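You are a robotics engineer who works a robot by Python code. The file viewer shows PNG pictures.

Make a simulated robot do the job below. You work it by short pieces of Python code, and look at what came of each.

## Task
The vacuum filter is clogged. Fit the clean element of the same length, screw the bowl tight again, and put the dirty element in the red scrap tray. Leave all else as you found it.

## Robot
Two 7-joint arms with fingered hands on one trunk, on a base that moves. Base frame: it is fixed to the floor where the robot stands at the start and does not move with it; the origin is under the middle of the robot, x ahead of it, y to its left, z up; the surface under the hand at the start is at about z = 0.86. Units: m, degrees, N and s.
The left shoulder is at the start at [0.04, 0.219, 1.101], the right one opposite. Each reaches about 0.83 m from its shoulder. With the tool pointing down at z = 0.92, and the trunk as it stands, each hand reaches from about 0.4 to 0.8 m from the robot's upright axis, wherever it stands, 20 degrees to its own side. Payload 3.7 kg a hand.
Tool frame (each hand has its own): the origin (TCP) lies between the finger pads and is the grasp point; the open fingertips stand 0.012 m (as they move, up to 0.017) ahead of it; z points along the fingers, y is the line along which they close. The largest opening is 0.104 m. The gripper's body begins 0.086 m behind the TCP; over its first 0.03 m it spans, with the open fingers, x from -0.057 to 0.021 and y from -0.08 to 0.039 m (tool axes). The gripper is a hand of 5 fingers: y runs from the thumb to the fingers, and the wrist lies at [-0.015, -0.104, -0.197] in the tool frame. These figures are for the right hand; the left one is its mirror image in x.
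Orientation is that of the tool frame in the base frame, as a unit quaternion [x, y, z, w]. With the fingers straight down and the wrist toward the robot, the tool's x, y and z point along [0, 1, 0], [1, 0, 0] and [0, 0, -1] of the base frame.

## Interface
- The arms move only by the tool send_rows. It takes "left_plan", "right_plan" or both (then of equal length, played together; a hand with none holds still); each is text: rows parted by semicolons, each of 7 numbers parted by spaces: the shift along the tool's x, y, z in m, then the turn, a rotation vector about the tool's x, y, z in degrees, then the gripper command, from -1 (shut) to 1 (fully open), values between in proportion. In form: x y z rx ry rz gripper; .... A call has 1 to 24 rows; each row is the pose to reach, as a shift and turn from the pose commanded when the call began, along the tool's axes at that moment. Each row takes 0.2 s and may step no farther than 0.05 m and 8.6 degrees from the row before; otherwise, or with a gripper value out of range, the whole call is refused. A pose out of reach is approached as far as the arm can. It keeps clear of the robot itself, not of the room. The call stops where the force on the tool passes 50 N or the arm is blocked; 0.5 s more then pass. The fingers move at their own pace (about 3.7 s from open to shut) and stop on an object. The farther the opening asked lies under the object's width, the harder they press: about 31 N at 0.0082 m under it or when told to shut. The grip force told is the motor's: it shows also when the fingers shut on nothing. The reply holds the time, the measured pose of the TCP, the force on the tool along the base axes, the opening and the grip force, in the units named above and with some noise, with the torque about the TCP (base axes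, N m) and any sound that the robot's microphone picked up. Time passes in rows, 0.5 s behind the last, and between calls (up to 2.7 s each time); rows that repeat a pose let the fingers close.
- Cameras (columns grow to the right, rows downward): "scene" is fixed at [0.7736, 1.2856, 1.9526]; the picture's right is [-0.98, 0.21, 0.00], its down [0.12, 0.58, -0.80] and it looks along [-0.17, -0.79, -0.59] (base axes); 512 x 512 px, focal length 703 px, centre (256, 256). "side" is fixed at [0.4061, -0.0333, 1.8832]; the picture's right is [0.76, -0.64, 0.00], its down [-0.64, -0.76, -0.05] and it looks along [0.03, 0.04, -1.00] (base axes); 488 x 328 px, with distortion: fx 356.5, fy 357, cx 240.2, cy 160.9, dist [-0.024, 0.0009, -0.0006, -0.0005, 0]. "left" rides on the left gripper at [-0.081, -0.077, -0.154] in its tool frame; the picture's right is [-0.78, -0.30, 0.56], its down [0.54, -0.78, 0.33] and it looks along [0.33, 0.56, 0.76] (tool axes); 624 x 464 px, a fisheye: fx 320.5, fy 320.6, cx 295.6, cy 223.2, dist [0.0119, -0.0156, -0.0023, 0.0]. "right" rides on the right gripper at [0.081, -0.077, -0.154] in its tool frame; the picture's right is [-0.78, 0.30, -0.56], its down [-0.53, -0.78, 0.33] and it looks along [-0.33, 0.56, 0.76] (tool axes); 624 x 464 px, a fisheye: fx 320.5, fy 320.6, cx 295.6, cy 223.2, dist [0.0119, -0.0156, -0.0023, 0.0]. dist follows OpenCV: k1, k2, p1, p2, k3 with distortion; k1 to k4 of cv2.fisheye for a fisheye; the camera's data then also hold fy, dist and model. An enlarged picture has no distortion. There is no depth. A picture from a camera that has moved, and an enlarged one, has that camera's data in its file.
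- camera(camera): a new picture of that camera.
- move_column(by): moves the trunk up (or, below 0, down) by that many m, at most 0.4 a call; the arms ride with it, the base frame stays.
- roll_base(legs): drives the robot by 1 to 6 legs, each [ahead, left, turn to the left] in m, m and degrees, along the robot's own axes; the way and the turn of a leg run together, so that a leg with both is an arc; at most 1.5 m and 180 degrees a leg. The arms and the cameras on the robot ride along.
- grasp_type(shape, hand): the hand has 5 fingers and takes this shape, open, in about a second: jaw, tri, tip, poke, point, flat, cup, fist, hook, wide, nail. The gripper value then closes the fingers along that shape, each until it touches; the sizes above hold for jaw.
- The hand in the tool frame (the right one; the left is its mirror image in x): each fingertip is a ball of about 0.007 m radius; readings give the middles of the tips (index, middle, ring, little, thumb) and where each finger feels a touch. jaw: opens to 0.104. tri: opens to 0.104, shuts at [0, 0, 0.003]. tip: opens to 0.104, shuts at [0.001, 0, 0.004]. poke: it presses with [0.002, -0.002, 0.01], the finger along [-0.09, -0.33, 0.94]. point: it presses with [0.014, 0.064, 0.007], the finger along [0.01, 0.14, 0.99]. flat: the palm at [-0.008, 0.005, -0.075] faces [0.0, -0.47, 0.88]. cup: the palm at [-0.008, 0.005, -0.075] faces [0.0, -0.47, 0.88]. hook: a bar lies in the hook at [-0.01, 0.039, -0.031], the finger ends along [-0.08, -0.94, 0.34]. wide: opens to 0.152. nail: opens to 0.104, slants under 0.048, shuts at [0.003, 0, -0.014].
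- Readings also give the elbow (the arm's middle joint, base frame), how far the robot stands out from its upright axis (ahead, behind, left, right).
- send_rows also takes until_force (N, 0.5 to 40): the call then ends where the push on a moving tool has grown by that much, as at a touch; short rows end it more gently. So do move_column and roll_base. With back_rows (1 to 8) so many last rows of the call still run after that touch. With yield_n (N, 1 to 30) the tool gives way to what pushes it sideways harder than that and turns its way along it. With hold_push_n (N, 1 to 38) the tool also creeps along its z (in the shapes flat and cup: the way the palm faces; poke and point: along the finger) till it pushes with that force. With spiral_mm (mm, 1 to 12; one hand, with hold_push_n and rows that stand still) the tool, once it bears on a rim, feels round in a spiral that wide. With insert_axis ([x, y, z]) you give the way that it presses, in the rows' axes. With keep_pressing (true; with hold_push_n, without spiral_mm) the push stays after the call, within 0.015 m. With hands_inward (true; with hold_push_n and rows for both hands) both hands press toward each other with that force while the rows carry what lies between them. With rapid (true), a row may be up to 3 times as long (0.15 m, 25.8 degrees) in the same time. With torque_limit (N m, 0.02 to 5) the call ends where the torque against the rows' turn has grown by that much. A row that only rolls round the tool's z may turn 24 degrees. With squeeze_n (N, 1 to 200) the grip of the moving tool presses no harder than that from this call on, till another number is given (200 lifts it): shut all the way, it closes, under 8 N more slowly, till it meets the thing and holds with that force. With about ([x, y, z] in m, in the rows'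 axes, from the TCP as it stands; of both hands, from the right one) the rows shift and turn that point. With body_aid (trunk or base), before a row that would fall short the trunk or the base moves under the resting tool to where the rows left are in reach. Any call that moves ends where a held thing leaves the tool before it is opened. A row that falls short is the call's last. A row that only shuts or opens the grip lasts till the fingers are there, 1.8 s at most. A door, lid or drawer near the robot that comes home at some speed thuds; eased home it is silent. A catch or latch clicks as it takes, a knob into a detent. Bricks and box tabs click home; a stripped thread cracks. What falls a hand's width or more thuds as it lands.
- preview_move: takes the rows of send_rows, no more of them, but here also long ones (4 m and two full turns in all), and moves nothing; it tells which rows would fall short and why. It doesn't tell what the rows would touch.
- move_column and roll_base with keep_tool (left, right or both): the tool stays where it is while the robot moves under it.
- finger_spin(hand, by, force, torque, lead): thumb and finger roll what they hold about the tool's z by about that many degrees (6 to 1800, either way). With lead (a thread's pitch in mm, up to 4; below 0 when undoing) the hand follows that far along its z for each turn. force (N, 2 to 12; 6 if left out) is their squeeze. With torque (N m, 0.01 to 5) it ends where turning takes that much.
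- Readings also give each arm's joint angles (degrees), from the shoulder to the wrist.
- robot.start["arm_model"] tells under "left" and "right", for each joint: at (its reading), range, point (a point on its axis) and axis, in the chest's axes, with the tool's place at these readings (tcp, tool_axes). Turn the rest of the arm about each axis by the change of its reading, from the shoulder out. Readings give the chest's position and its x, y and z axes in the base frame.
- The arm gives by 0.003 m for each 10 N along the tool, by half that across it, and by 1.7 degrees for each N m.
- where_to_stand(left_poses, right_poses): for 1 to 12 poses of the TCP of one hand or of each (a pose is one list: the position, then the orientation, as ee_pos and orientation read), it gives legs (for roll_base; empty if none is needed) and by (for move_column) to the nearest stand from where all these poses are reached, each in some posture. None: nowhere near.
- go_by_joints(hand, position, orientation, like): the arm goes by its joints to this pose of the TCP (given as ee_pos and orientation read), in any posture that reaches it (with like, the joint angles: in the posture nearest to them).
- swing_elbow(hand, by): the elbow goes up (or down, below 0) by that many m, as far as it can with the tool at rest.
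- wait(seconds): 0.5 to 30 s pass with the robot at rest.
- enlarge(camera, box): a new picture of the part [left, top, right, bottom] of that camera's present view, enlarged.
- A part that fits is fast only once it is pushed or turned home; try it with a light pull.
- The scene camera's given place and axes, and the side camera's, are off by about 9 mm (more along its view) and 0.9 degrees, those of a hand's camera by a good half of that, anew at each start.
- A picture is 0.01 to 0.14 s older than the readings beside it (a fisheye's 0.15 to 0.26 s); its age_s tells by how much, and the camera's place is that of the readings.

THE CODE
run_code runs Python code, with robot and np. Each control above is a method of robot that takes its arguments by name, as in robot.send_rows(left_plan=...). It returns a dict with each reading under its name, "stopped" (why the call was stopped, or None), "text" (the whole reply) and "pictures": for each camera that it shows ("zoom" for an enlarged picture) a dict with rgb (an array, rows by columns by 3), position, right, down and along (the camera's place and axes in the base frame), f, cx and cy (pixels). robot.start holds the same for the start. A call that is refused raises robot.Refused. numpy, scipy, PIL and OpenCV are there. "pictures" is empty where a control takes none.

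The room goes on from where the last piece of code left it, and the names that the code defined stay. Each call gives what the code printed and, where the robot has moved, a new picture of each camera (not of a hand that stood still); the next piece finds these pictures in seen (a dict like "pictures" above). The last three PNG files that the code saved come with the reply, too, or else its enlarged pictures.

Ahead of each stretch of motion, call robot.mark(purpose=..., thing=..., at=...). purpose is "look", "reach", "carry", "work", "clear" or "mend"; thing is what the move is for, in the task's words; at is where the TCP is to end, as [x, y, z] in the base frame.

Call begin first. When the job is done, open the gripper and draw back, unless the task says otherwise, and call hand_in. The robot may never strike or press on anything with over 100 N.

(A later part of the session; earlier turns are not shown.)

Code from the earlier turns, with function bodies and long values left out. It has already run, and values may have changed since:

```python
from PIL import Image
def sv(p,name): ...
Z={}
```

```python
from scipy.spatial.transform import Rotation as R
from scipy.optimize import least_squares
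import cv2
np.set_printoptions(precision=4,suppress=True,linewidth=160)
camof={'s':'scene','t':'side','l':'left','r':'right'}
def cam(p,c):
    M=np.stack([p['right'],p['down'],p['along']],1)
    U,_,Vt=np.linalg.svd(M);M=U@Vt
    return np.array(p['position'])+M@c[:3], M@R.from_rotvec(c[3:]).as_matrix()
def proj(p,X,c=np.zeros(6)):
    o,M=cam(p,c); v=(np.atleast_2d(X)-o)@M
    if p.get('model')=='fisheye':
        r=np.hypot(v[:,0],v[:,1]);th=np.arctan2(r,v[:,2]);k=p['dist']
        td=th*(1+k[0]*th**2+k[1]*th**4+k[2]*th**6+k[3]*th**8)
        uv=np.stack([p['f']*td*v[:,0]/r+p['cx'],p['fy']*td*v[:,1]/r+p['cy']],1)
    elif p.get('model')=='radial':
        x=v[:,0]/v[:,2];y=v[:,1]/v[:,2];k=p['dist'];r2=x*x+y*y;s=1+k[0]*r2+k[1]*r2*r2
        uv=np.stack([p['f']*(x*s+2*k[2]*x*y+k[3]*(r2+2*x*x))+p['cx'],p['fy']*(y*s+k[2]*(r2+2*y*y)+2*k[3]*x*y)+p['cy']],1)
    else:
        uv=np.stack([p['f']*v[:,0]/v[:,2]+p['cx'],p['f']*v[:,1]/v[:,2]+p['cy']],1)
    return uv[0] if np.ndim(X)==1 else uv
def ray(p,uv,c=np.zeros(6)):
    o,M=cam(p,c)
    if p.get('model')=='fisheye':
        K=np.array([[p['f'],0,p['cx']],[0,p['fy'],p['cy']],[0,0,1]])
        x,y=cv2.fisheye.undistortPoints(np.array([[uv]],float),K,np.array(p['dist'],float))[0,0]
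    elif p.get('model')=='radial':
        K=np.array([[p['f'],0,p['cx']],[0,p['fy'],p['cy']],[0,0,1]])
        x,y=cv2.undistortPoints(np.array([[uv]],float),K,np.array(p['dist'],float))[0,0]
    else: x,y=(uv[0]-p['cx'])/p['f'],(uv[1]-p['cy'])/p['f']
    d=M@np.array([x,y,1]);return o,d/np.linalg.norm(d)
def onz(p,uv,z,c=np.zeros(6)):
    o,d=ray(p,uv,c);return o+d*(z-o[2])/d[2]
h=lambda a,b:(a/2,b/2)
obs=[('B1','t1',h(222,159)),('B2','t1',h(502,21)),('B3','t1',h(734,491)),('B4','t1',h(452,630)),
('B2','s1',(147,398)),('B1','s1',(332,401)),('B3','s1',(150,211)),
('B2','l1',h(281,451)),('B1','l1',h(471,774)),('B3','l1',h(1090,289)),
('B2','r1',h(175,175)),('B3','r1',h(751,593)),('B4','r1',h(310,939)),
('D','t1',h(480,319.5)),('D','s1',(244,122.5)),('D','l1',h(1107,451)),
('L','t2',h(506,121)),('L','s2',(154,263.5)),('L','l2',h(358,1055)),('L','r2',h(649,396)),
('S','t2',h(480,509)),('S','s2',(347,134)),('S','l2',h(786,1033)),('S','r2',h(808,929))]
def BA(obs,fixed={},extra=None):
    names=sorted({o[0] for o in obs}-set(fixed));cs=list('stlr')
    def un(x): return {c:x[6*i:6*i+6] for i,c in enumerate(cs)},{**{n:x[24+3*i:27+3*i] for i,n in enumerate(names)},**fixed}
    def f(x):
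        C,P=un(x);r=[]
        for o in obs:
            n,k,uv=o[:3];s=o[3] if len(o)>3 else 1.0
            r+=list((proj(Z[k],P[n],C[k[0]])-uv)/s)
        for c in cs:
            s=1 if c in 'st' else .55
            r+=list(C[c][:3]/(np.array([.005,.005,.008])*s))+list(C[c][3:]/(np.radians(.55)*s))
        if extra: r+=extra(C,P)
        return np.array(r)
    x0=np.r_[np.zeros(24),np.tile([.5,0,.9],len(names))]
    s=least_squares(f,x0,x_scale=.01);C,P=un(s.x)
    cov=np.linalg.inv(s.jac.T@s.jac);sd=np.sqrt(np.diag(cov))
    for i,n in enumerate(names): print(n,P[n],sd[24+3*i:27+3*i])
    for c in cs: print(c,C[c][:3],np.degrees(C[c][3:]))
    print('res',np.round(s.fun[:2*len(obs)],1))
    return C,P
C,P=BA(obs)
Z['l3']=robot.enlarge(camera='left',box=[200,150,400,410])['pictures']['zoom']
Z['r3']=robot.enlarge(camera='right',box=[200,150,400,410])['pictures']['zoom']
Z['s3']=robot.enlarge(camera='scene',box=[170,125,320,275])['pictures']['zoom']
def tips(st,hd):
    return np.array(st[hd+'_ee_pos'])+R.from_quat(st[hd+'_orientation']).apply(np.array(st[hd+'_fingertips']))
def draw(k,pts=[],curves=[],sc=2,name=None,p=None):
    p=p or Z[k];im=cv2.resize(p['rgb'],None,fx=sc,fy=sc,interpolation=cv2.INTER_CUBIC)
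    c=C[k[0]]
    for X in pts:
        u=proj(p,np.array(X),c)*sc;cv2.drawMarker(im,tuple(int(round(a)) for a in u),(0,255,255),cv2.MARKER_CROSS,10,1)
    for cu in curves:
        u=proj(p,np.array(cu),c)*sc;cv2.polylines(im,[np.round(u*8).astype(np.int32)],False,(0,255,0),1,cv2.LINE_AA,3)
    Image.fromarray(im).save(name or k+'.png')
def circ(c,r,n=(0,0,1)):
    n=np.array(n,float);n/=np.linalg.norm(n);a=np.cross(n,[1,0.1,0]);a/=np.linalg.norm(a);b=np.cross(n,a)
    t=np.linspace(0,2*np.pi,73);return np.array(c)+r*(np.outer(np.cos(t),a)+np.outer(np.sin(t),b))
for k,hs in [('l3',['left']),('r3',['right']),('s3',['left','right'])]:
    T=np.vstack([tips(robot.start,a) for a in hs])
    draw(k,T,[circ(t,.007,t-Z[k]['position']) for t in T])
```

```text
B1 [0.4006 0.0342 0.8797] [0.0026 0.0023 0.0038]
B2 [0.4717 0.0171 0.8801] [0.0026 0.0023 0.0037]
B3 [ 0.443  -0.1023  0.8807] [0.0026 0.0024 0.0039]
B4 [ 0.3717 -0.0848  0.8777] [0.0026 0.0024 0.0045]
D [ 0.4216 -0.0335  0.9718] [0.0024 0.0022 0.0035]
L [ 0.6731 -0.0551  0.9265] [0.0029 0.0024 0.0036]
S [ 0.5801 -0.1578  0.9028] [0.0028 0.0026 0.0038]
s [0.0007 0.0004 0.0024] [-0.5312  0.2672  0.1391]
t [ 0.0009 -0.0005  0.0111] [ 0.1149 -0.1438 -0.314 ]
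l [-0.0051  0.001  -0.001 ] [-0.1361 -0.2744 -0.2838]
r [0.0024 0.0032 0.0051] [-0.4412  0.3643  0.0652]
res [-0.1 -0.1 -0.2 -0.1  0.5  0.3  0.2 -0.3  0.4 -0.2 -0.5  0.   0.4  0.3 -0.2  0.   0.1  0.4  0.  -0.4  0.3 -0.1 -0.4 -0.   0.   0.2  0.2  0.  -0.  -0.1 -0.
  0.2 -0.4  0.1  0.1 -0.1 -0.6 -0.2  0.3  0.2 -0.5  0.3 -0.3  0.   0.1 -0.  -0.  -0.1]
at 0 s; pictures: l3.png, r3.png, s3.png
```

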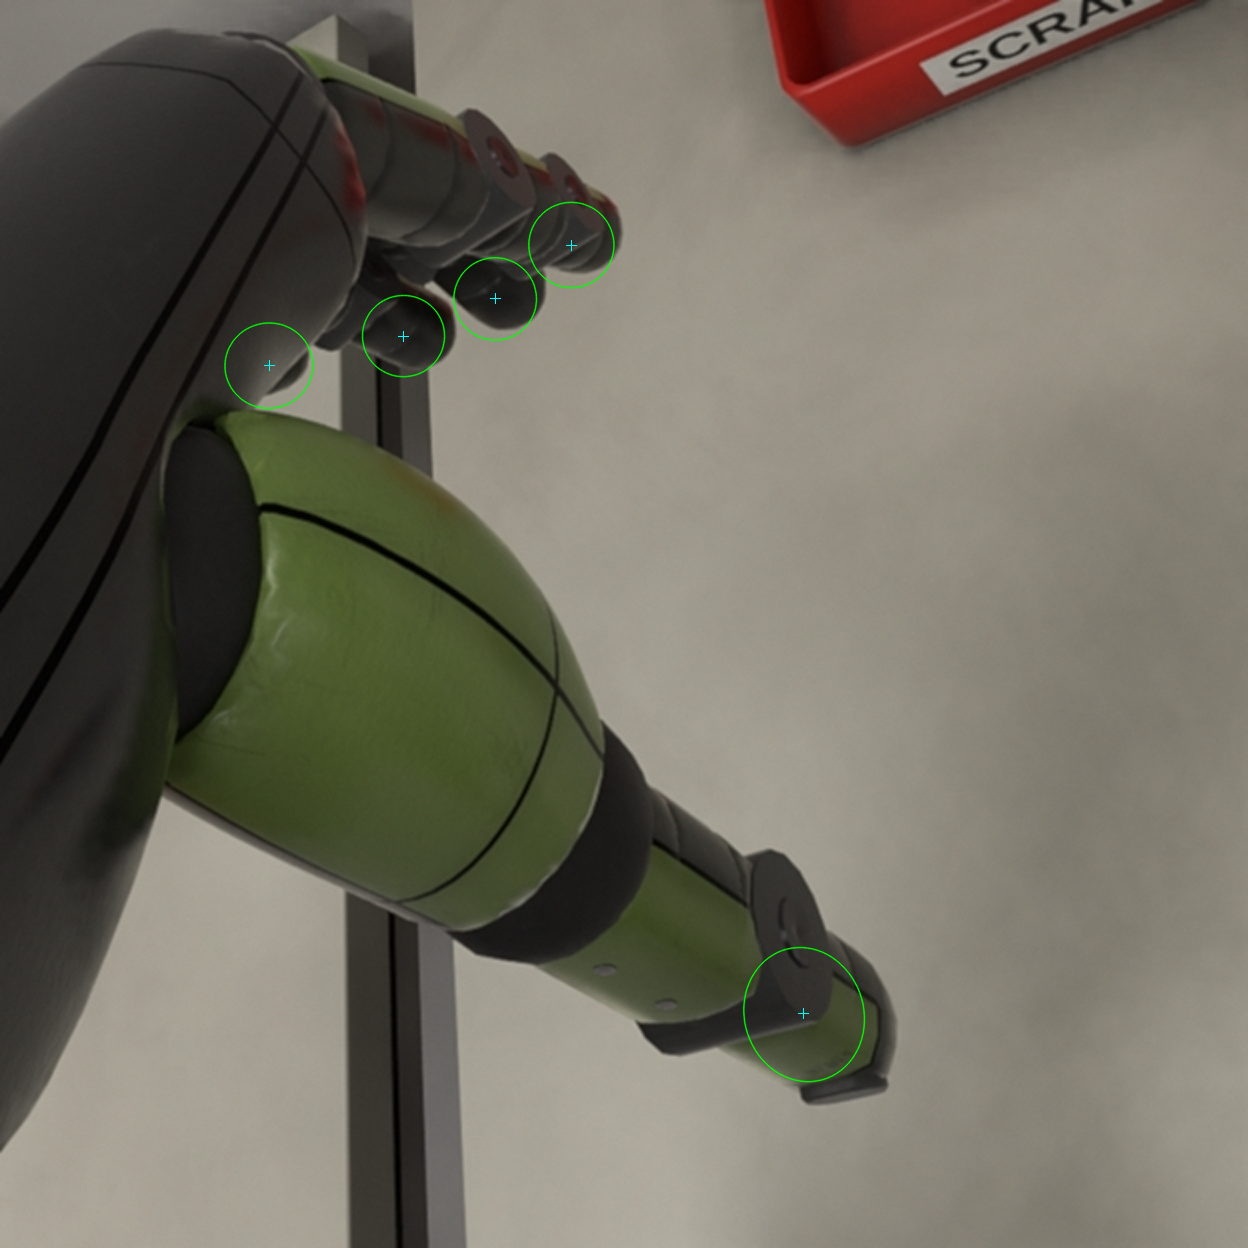

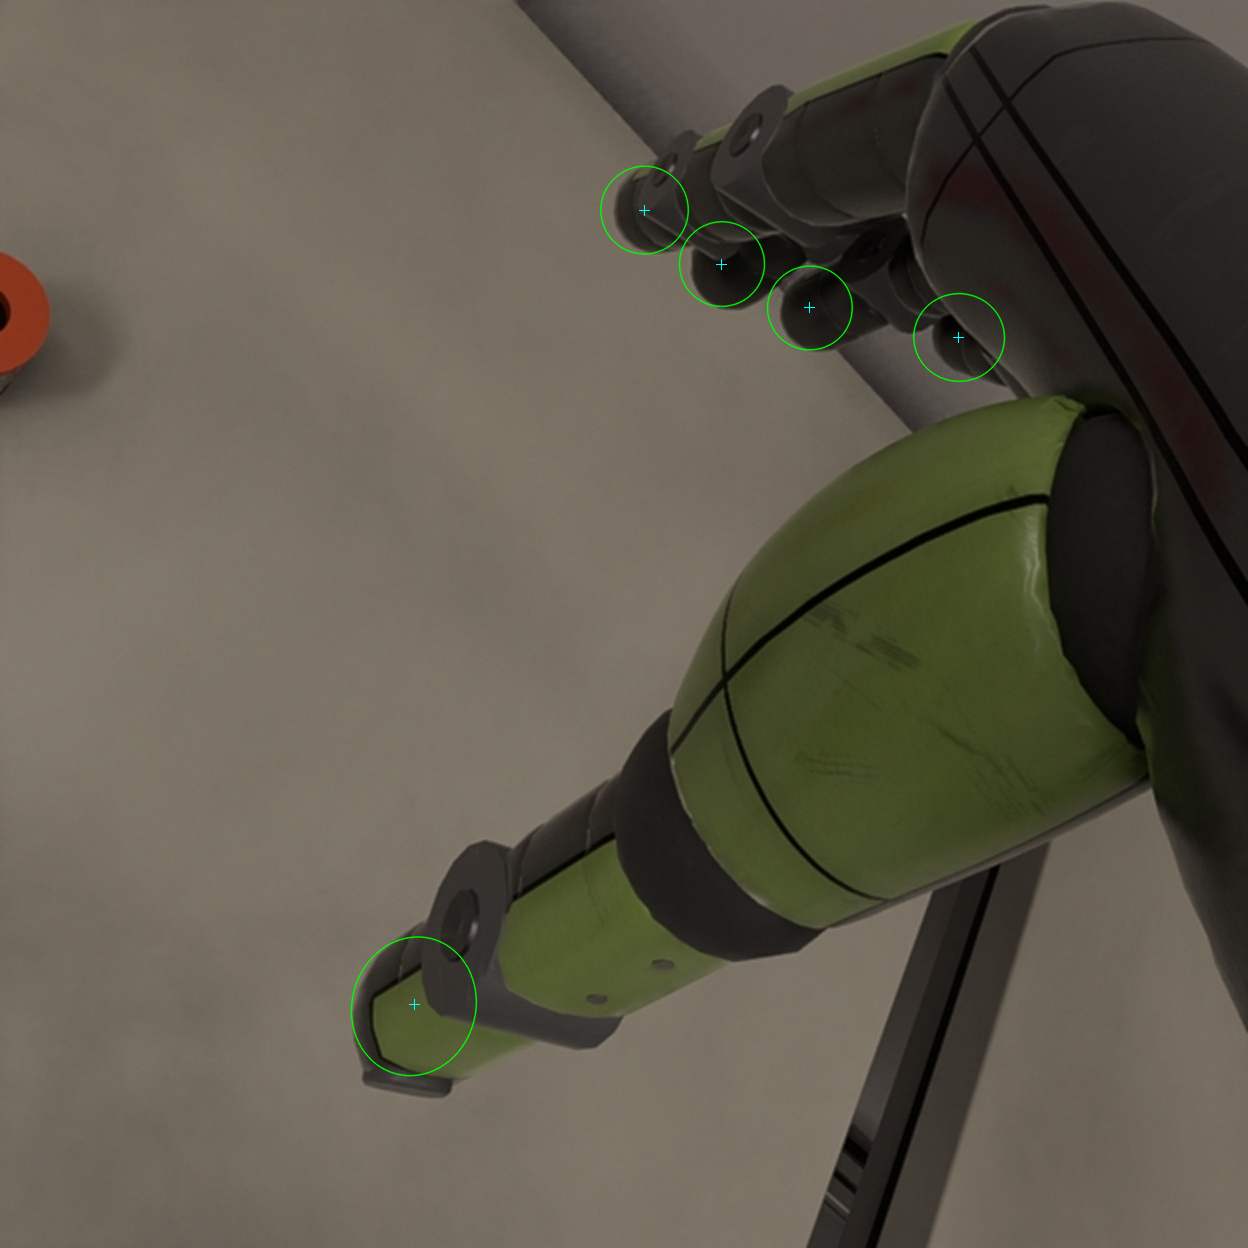

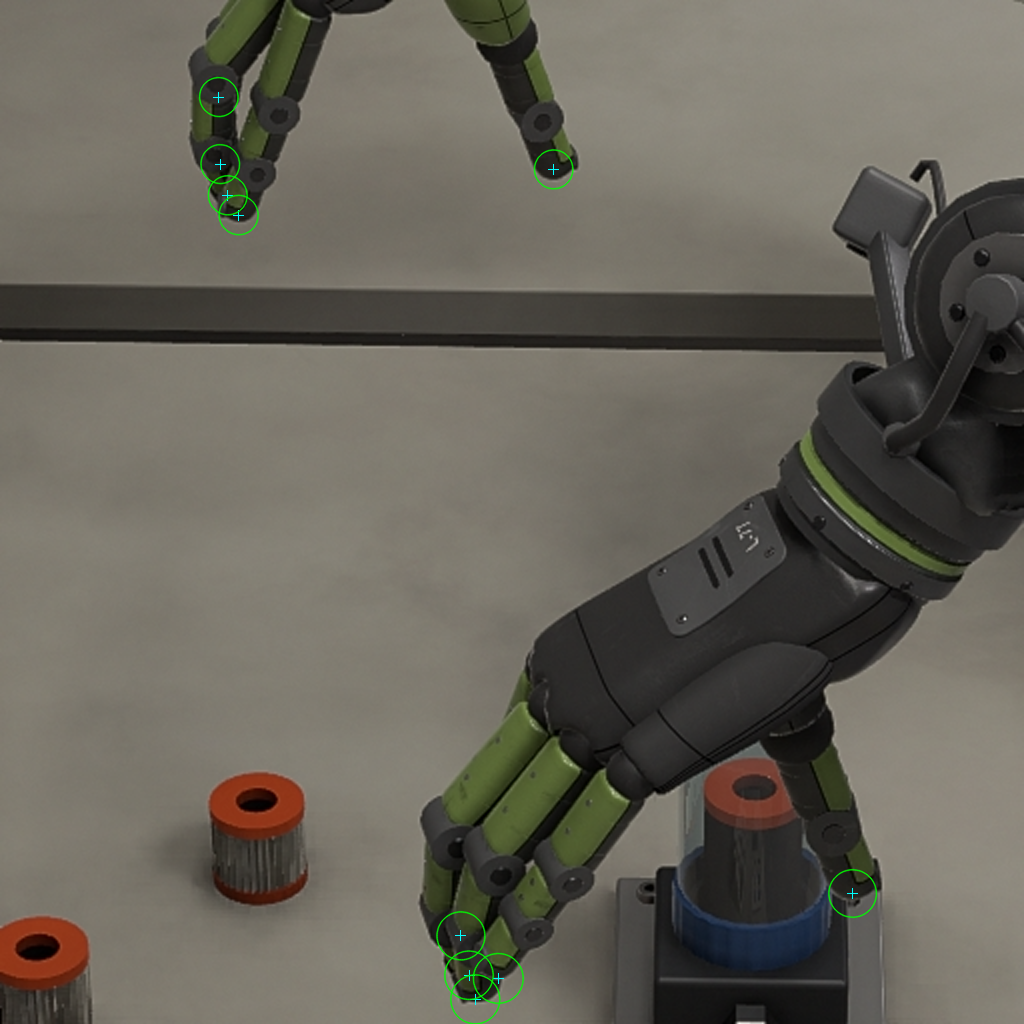

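```python
st0=robot.start
def t2w(st,hd,x): return np.array(st[hd+'_ee_pos'])+R.from_quat(st[hd+'_orientation']).apply(x)
def w2t(st,hd,X): return R.from_quat(st[hd+'_orientation']).inv().apply(np.array(X)-np.array(st[hd+'_ee_pos']))
mir=[((604,970),(662,965)),((665,1005),(597,999)),((557,687),(724,681)),((500,157),(746,133))]
TL=tips(st0,'left');TR=tips(st0,'right')
def extra(C,P):
    r=[]
    for a,b in mir:
        o1,d1=ray(Z['l3'],h(*a),C['l']);o2,d2=ray(Z['r3'],h(*b),C['r'])
        m=np.array([-1,1,1])
        p1=w2t(st0,'left',o1)*m;q1=w2t(st0,'left',o1+d1)*m-p1
        p2=w2t(st0,'right',o2);q2=w2t(st0,'right',o2+d2)-p2
        n=np.cross(q1,q2);r.append((p1-p2)@n/np.linalg.norm(n)/.001)
    for k,T,us in [('l3',TL,[(583,232),(507,289),(415,331),(832,1012)]),('r3',TR,[(655,211),(731,268),(820,311),(416,1006)])]:
        for i,u in zip([0,1,2,4],us): r+=list((proj(Z[k],T[i]+[0,0,.002],C[k[0]])-h(*u))/4)
    for T,u in [(TR[4],(550,160)),(TL[4],(853,882))]: r+=list((proj(Z['s3'],T+[0,0,.002],C['s'])-h(*u))/3)
    r+=[(P['B1'][2]-P[b][2])/.0005 for b in ['B2','B3','B4']]
    return r
C,P=BA(obs,extra=extra)
cen=np.mean([P[b] for b in ['B1','B2','B3','B4']],0);print(cen)
def at(p,z): return np.array([p[0],p[1],z])
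draw('s1',[],[circ(P['D'],.018),circ(at(cen,.908),.029),circ(at(cen,.927),.029),circ(at(cen,.985),.026)])
draw('s2',[],[circ(P['L'],.018),circ(at(P['L'],.86),.018),circ(P['S'],.018),circ(at(P['S'],.86),.018)])
draw('l1',[],[circ(P['D'],.018),circ(at(cen,.908),.029),circ(at(cen,.927),.029),circ(at(cen,.985),.026),circ(at(cen,.912),.018)])
```

```text
B1 [0.4008 0.037  0.8795] [0.0009 0.0008 0.0019]
B2 [0.4721 0.0197 0.8796] [0.0009 0.0008 0.0019]
B3 [ 0.4431 -0.1003  0.8797] [0.0009 0.0009 0.0019]
B4 [ 0.3718 -0.083   0.8793] [0.001  0.0009 0.0019]
D [ 0.4218 -0.0313  0.9713] [0.0008 0.0009 0.0017]
L [ 0.6743 -0.0531  0.926 ] [0.0012 0.0008 0.0017]
S [ 0.5809 -0.1562  0.902 ] [0.0011 0.0009 0.0019]
s [ 0.0003  0.0001 -0.0049] [-0.5962  0.2832  0.1638]
t [ 0.0006 -0.0014  0.0072] [ 0.1767 -0.2053 -0.2957]
l [-0.0084  0.0016 -0.0007] [-0.1375 -0.2587 -0.2057]
r [0.0026 0.0018 0.004 ] [-0.5014  0.2496  0.1237]
res [-0.3 -0.5 -0.4 -0.3  0.4  0.4  0.8  0.2  0.6 -0.  -0.3 -0.3  0.5  0.5 -0.   0.1  0.3  0.2 -0.1 -0.3  0.5 -0.1 -0.1 -0.  -0.4 -0.   0.1 -0.1 -0.   0.   0.
  0.1 -0.5  0.2 -0.3 -0.2 -0.4 -0.2 -0.1  0.2 -0.5  0.4 -0.5 -0.1  0.1  0.1 -0.2 -0. ]
[ 0.4219 -0.0317  0.8795]
at 0 s; pictures: s1.png, s2.png, l1.png
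```

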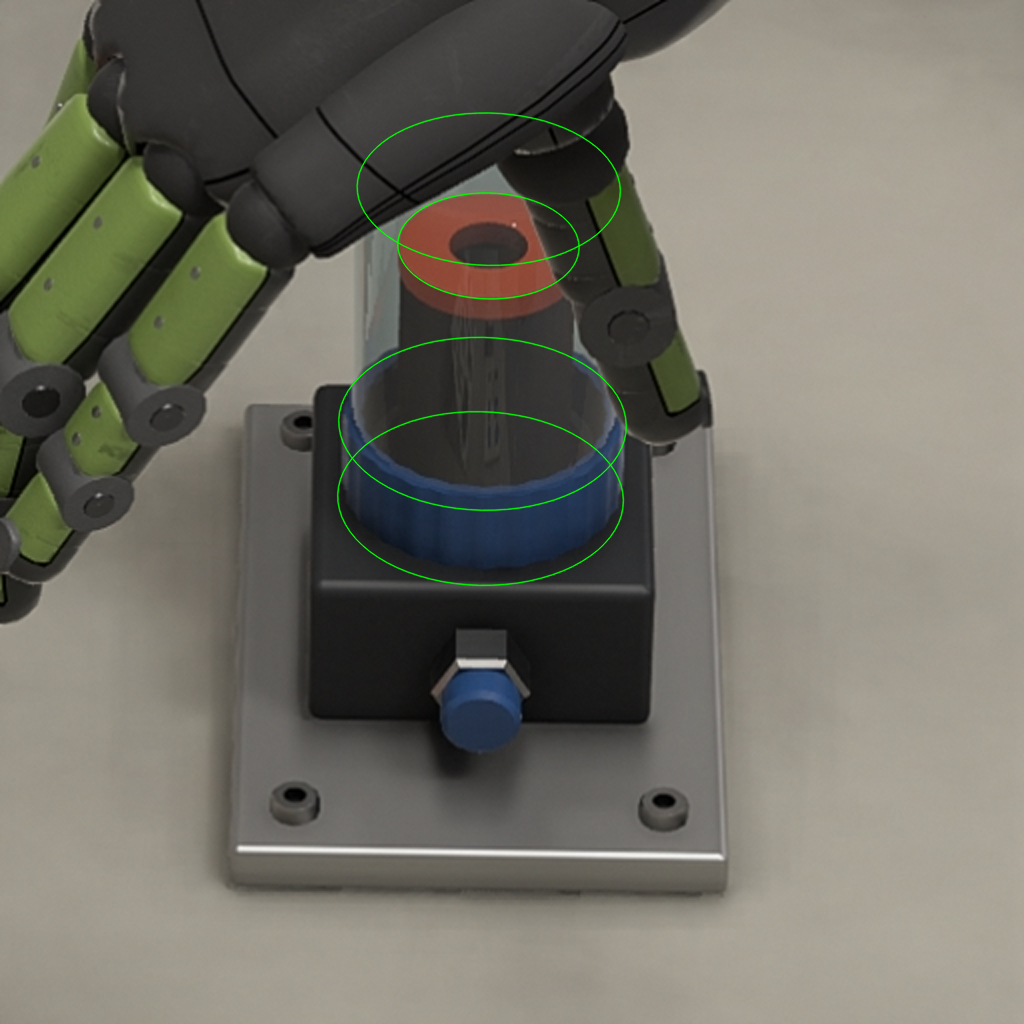

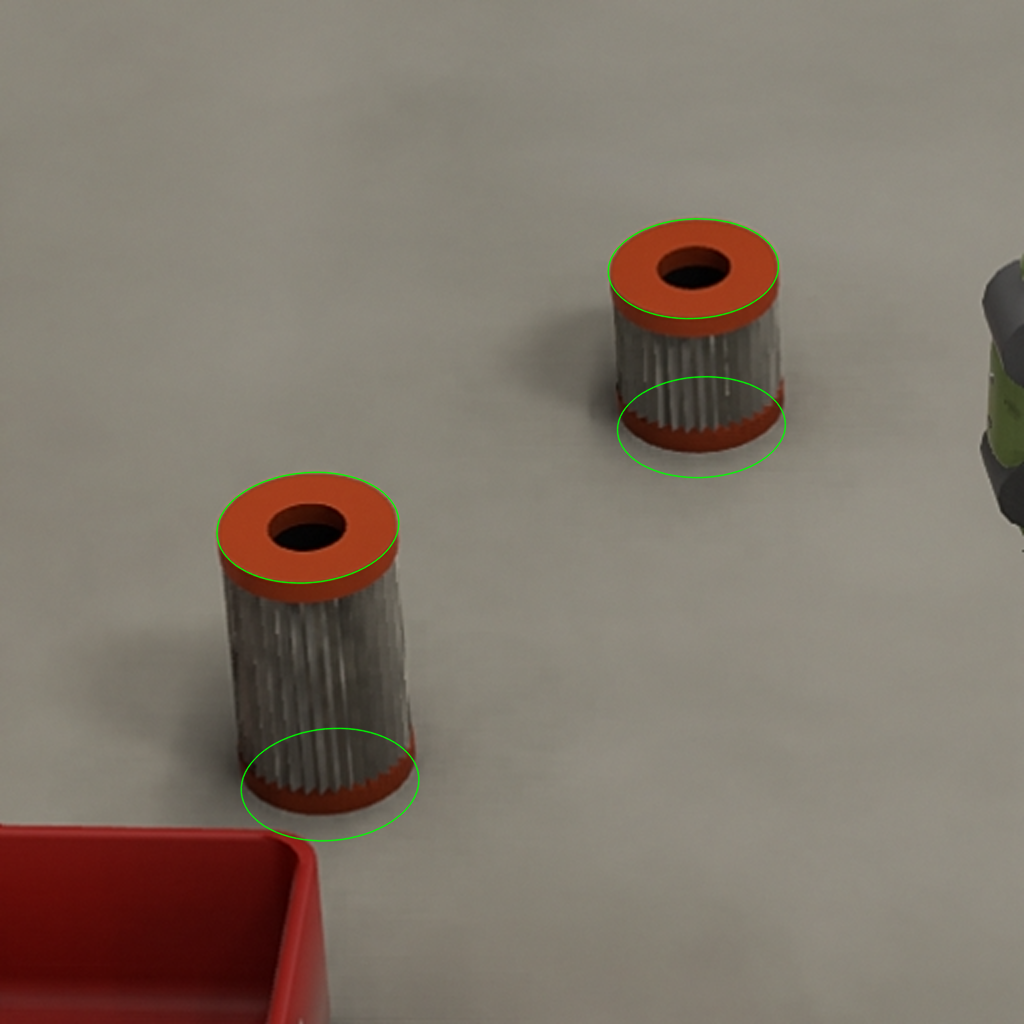

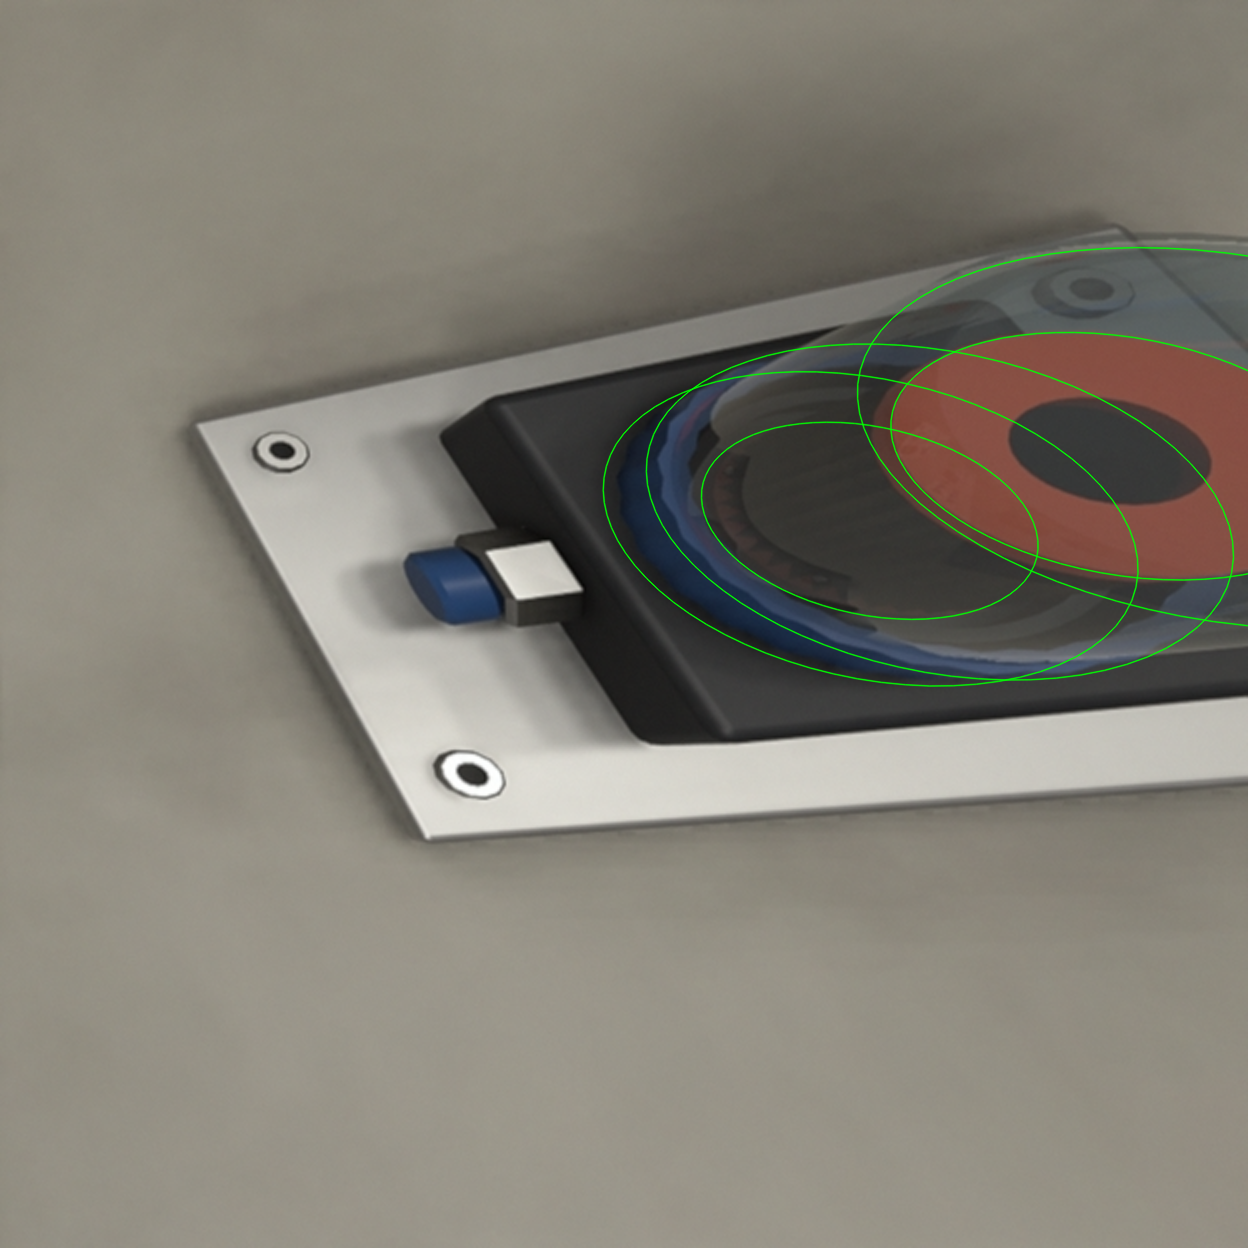

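```python
R0=R.from_quat([2**-.5,2**-.5,0,0])
def RY(y): return R.from_euler('z',y,degrees=True)*R0
st=robot.start
def pose(hd,s=None):
    s=s or st;return np.array(s[hd+'_ee_pos']),R.from_quat(s[hd+'_orientation'])
def rel(hd,poses,base=None):
    p0,r0=base or pose(hd)
    return '; '.join(' '.join('%.5f'%v for v in [*r0.inv().apply(np.array(p)-p0),*np.degrees((r0.inv()*r).as_rotvec()),g]) for p,r,g in poses)
F=np.array([.4219,-.0315])
for ys in [[0,-20,-40,-60,-80,-100],[0,30,60,90,110,130,150,170]]:
    r=robot.preview_move(right_plan=rel('right',[(at(F,1.03),RY(0),1)]+[(at(F,.965),RY(y),1) for y in ys]))
    print(ys,r['text'],[k for k in r])
```

```text
[0, -20, -40, -60, -80, -100] every row is in reach
right fingertips at the last pose, as now bent (base frame): [[0.417, -0.089, 0.963], [0.4, -0.087, 0.962], [0.383, -0.084, 0.966], [0.369, -0.08, 0.985], [0.431, 0.027, 0.964]] ['stopped', 'text', 'every row is in reach', 'right fingertips at the last pose, as now bent (base frame)', 'pictures']
[0, 30, 60, 90, 110, 130, 150, 170] right hand would fall short: row 5, 6, 7, 8, 9 (row 5: joint 7 at its end (1 is at the shoulder); short by 0.001 m and 23.0 degrees; another posture of the arm reaches the last pose; with body_aid the robot looks for a place from which the rows are in reach)
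right fingertips at the last pose, as now bent (base frame): [[0.363, -0.027, 0.963], [0.365, -0.01, 0.962], [0.368, 0.007, 0.966], [0.372, 0.021, 0.985], [0.479, -0.041, 0.964]] ['stopped', 'text', 'right hand would fall short', 'right fingertips at the last pose, as now bent (base frame)', 'pictures']
at 0 s; pictures: scene, side
```

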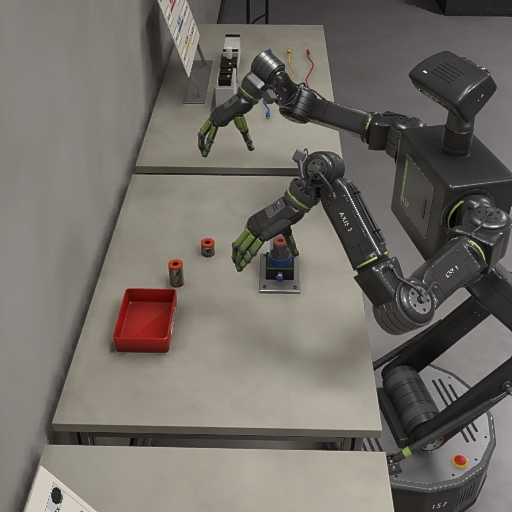

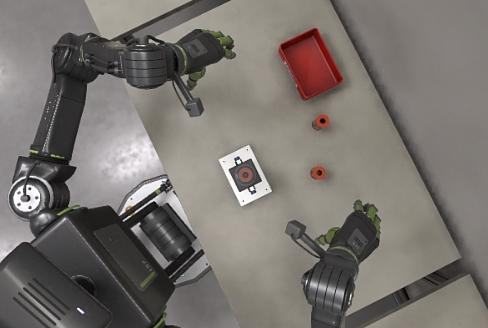

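```python
Z['t3']=robot.enlarge(camera='side',box=[250,22,374,105])['pictures']['zoom']
Z['s4']=robot.enlarge(camera='scene',box=[100,275,190,365])['pictures']['zoom']
draw('t3');draw('s4')
T=onz(st0['pictures']['side'],(310,63),.90,C['t']);print(T)
for y in [0,-20,-35]:
    r=robot.preview_move(left_plan=rel('left',[(at(F,1.03),RY(y),1),(at(F,.955),RY(y),1),(at(F,1.04),RY(y),1),(at(T,1.0),RY(y/2),1),(at(T,.915),RY(y/2),1),(at(P['L'],.98),RY(y),1),(at(P['L'],.91),RY(y),1),(at(F,1.04),RY(y),1)]))
    print(y,r['text'])
```

```text
[0.7603 0.0919 0.9   ]
0 left hand would fall short: row 4, 5 (row 4: the arm is stretched; short by 0.024 m and 0.0 degrees; another posture of the arm reaches the last pose; with body_aid the robot looks for a place from which the rows are in reach)
left fingertips at the last pose, as now bent (base frame): [[0.478, -0.037, 1.038], [0.479, -0.02, 1.037], [0.48, -0.003, 1.041], [0.477, 0.012, 1.06], [0.361, -0.031, 1.039]]
-20 left hand would fall short: row 4, 5 (row 4: the arm is stretched; short by 0.026 m and 1.0 degrees; another posture of the arm reaches the last pose; with body_aid the robot looks for a place from which the rows are in reach)
left fingertips at the last pose, as now bent (base frame): [[0.473, -0.056, 1.038], [0.479, -0.041, 1.037], [0.486, -0.025, 1.041], [0.488, -0.01, 1.06], [0.365, -0.01, 1.039]]
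-35 left hand would fall short: row 4, 5, 6 (row 4: the arm is stretched; short by 0.03 m and 1.0 degrees; another posture of the arm reaches the last pose; with body_aid the robot looks for a place from which the rows are in reach)
left fingertips at the last pose, as now bent (base frame): [[0.464, -0.069, 1.038], [0.475, -0.056, 1.037], [0.485, -0.042, 1.041], [0.492, -0.028, 1.06], [0.372, 0.003, 1.039]]
at 0 s; pictures: scene, side, t3.png, s4.png
```

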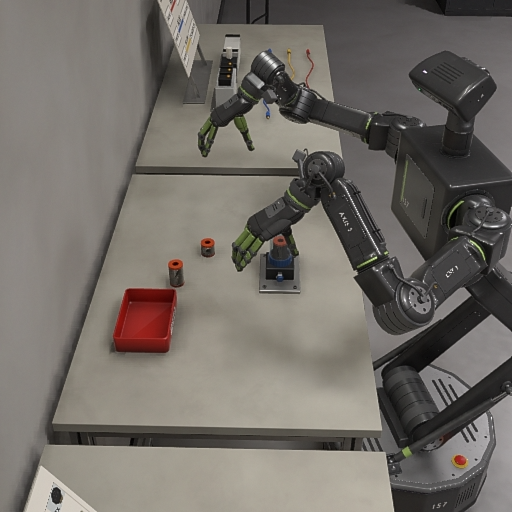

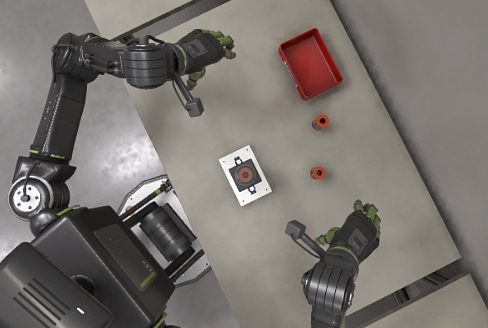

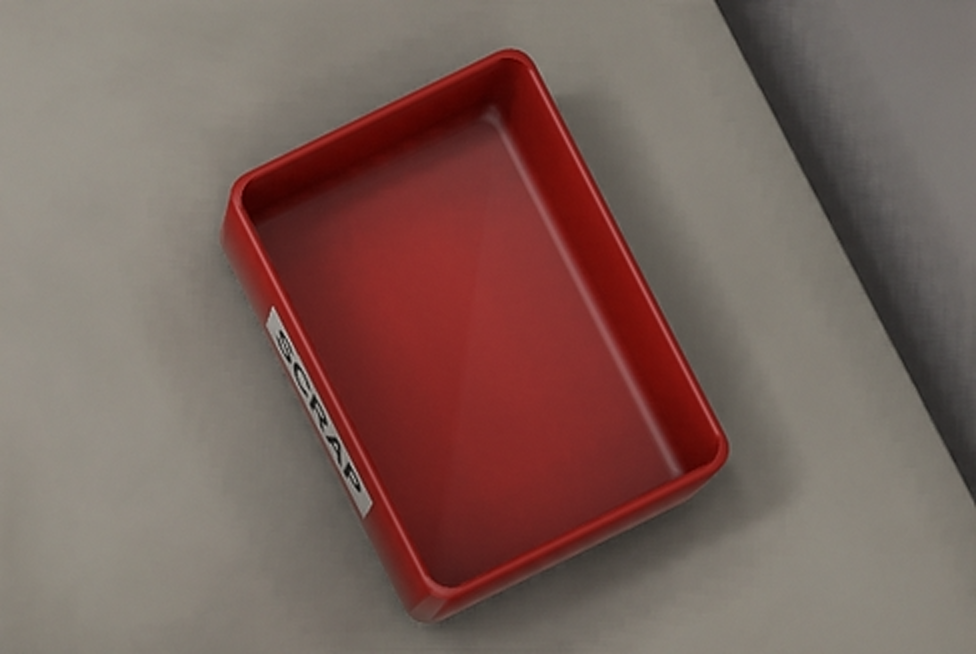

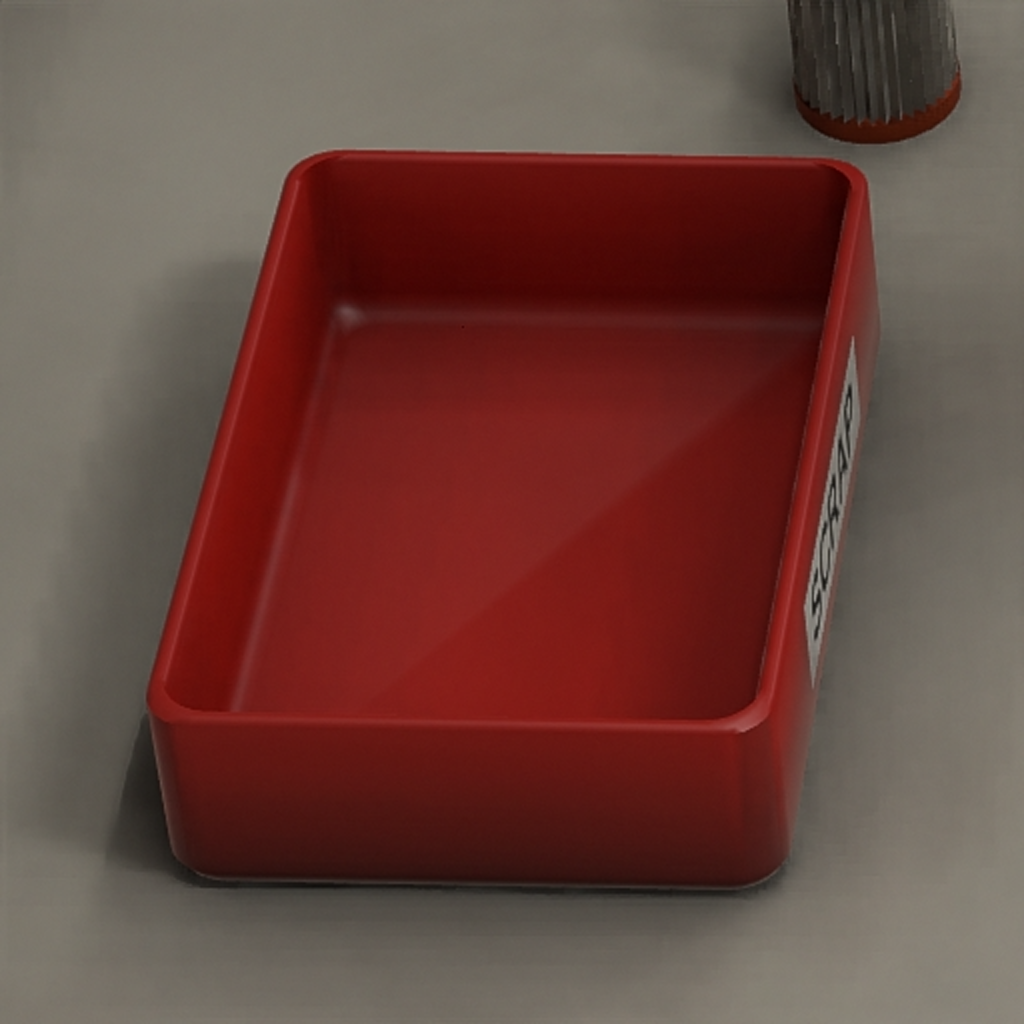

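```python
for u in [(230,183),(518,42),(735,460),(437,603)]: print(onz(Z['t3'],h(*u),.912,C['t']))
from scipy.interpolate import PchipInterpolator
from scipy.spatial.transform import Slerp
def G(w): return 2*w/.104-1
LOG=[]
def show(r,hs):
    print('t',r['time_s'],'stopped',r['stopped'])
    for ln in r['text'].split('\n'):
        k=ln.split(':')[0]
        if k in('time_s','stands out','chest axes','trunk travel left (down, up)'): continue
        if any(k.startswith(o+'_') for o in ['left','right'] if o not in hs): continue
        print('  ',ln)
    for hd in hs: print('   ypr',hd,(pose(hd,r)[1]*R0.inv()).as_euler('ZYX',degrees=True))
def send(plans,quiet=False,base={},**kw):
    global st
    r=robot.send_rows(**{hd+'_plan':(ps if isinstance(ps,str) else rel(hd,ps,base.get(hd))) for hd,ps in plans.items()},**kw);st=r;LOG.append(r)
    if not quiet: show(r,list(plans))
    return r
def path(hd,wps,rot,g,n=None,step=.035,ang=7.5,start=None):
    p0,r0=start or pose(hd);pts=np.array([p0]+[np.array(w) for w in wps])
    s=np.r_[0,np.cumsum(np.linalg.norm(np.diff(pts,axis=0),axis=1)+1e-6)];f=PchipInterpolator(s/s[-1],pts)
    sl=Slerp([0,1],R.concatenate([r0,rot]));A=np.degrees((r0.inv()*rot).magnitude())
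    n=n or int(np.ceil(1.25*max(s[-1]/step,A/ang,1.5)))
    t=np.arange(1,n+1)/n;u=np.clip(.5*t+.5*(3*t*t-2*t**3),0,1)
    return [(f(a),sl(a),g) for a in u]
OR=np.array([-.002,.0003,0])
def tcpR(y,z,c=None): return at(F if c is None else c,z)-RY(y).apply(OR)
robot.mark(purpose='reach',thing='filter bowl',at=list(tcpR(-60,.962)))
st=robot.grasp_type(shape='tri',hand='right');show(st,['right'])
r=send({'right':path('right',[tcpR(-60,1.075)+[.015,-.035,0],tcpR(-60,1.025)],RY(-60),G(.085))})
Z['r4']=robot.enlarge(camera='right',box=[130,170,370,410])['pictures']['zoom']
draw('r4',[P[b] for b in ['B1','B2','B3','B4','D']],[circ(P['D'],.018),circ(at(cen,.912),.029),circ(at(cen,.985),.026)])
```

```text
[0.7241 0.1834 0.912 ]
[0.8347 0.1569 0.912 ]
[ 0.796  -0.0056  0.912 ]
[0.6832 0.0227 0.912 ]
t 0.9 stopped None
   right_ee_pos: [0.5078, -0.2412, 1.1094]
   right_orientation: [0.707, 0.707, 0.0, -0.001]
   right_wrist_force: [1.1, -0.3, 0.1]
   right_wrist_torque: [-0.01, 0.01, -0.01]
   right_width: 0.1024
   right_gripper_force: 0.0
   right_shape: tri
   right_fingertips: [[0.008, 0.0577, 0.0034], [-0.0087, 0.0589, 0.0039], [-0.0251, -0.008, -0.0506], [-0.0358, -0.0102, -0.0547], [-0.0006, -0.0593, 0.002]]
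   right_joint angles: [91.4, 46.2, -50.2, 101.3, -111.8, 105.7, -136.5]
   right_elbow: [0.2707, -0.439, 1.1192]
   robot x, y, heading: [0.0013, -0.0002, 0.2]
   chest position: [0.0017, -0.0001, 1.0993]
   ypr right [0.0001 0.081  0.081 ]
t 4.3 stopped None
   right_ee_pos: [0.4214, -0.0302, 1.0262]
   right_orientation: [0.966, 0.259, 0.0, 0.001]
   right_wrist_force: [-0.5, 0.3, 0.6]
   right_wrist_torque: [0.01, 0.05, 0.01]
   right_width: 0.0845
   right_gripper_force: 0.1
   right_shape: tri
   right_fingertips: [[0.0071, 0.0483, 0.0042], [-0.0089, 0.049, 0.0037], [-0.0254, -0.0072, -0.0556], [-0.0361, -0.0078, -0.0623], [-0.0007, -0.0506, 0.0038]]
   right_joint angles: [127.9, 5.0, -107.6, 97.4, -75.9, 104.0, -38.6]
   right_elbow: [0.2948, -0.2257, 1.2914]
   right joints allow a turn about the tool's z of: [240.0, -120.0]
   robot x, y, heading: [0.0013, -0.0002, 0.2]
   chest position: [0.0024, 0.0018, 1.0998]
   ypr right [-59.9821  -0.1107  -0.0297]
at 4 s; pictures: scene, right, side, r4.png
```

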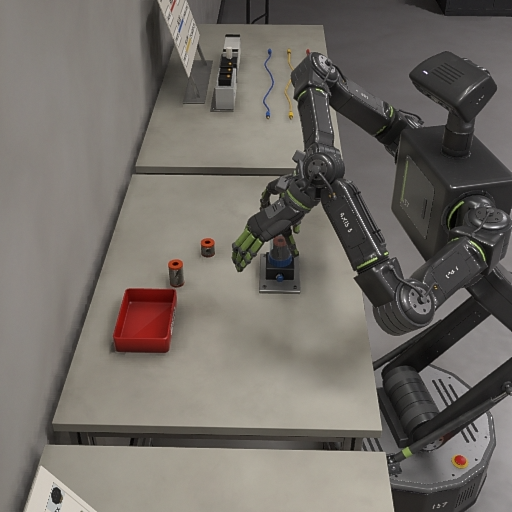

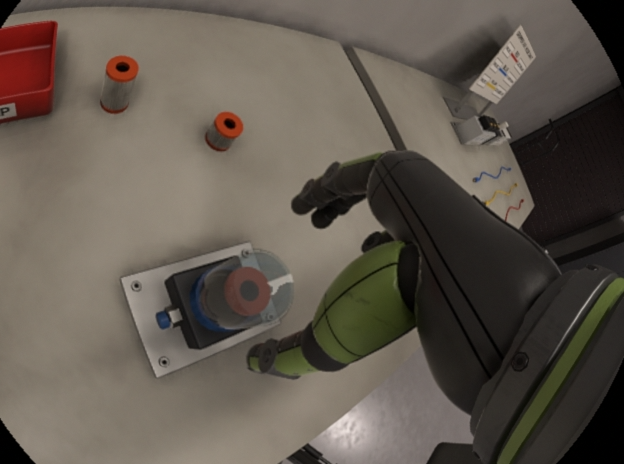

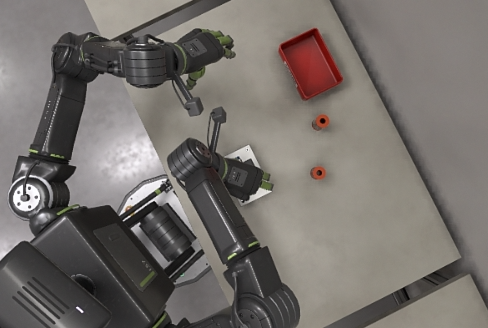

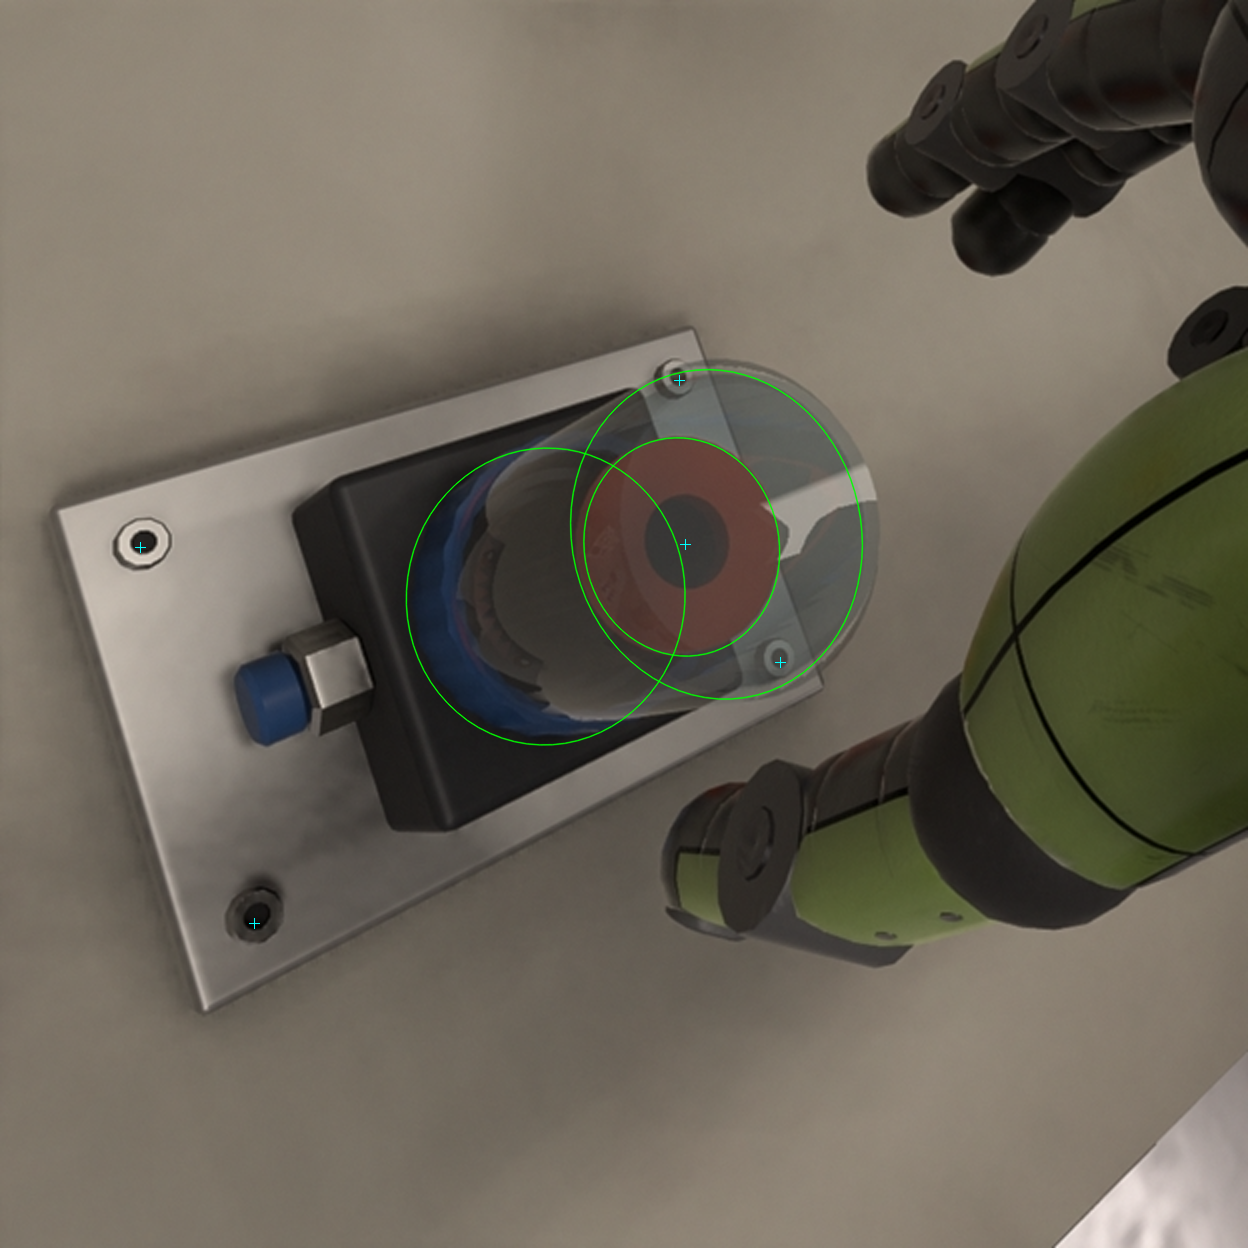

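```python
obs+=[('B2','r4',h(143,542),1.5),('B1','r4',h(257,915),1.5),('B3','r4',h(677,377),1.5),('B4','r4',h(779,657),1.5),('D','r4',h(687,541),1.5)]
C,P=BA(obs,extra=extra)
cen=np.mean([P[b] for b in ['B1','B2','B3','B4']],0);print(cen)
o,d=ray(Z['r4'],h(1170,355),C['r']);a=w2t(st,'right',o);b=w2t(st,'right',o+d)-a
print('ring knuckle',a+b*(-.02-a[0])/b[0])
Z['l4']=robot.enlarge(camera='left',box=[484,170,624,400])['pictures']['zoom']
draw('l4',[],[circ(at(cen,.989),.026)])
draw('r4',[P[b] for b in ['B1','B2','B3','B4','D']],[circ(P['D'],.018),circ(at(cen,.912),.028),circ(at(cen,.989),.026)])
```

```text
B1 [0.4008 0.0361 0.8793] [0.0007 0.0006 0.0012]
B2 [0.4721 0.0188 0.8794] [0.0006 0.0005 0.0013]
B3 [ 0.443  -0.1011  0.8796] [0.0006 0.0007 0.0013]
B4 [ 0.3717 -0.0837  0.8792] [0.0008 0.0007 0.0013]
D [ 0.4216 -0.032   0.9712] [0.0005 0.0007 0.0012]
L [ 0.6742 -0.054   0.926 ] [0.0006 0.0006 0.0015]
S [ 0.5807 -0.1571  0.902 ] [0.0006 0.0007 0.0015]
s [ 0.0002  0.0004 -0.0041] [-0.5733  0.2816  0.2045]
t [ 0.0002 -0.0012  0.0075] [ 0.1531 -0.1544 -0.2564]
l [-0.0082  0.0017 -0.001 ] [-0.0904 -0.2164 -0.2491]
r [0.0021 0.0015 0.0035] [-0.6156  0.4445  0.0615]
res [-0.2 -0.5 -0.3 -0.3  0.4  0.4  0.6  0.1  0.5  0.  -0.4 -0.5  0.6  0.5  0.2 -0.1  0.5 -0.2 -0.3 -0.1  0.4 -0.2  0.1 -0.  -0.2 -0.1  0.1 -0.1  0.1  0.   0.
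  0.1 -0.4  0.2 -0.3 -0.1 -0.1 -0.1 -0.   0.1 -0.5  0.3 -0.5 -0.1  0.2  0.3 -0.2 -0.1 -0.2  0.2 -0.4  0.7  0.5 -0.   0.1  0.4  0.  -0.3]
[ 0.4219 -0.0325  0.8794]
ring knuckle [-0.02    0.0225 -0.0332]
at 4 s; pictures: l4.png, r4.png
```

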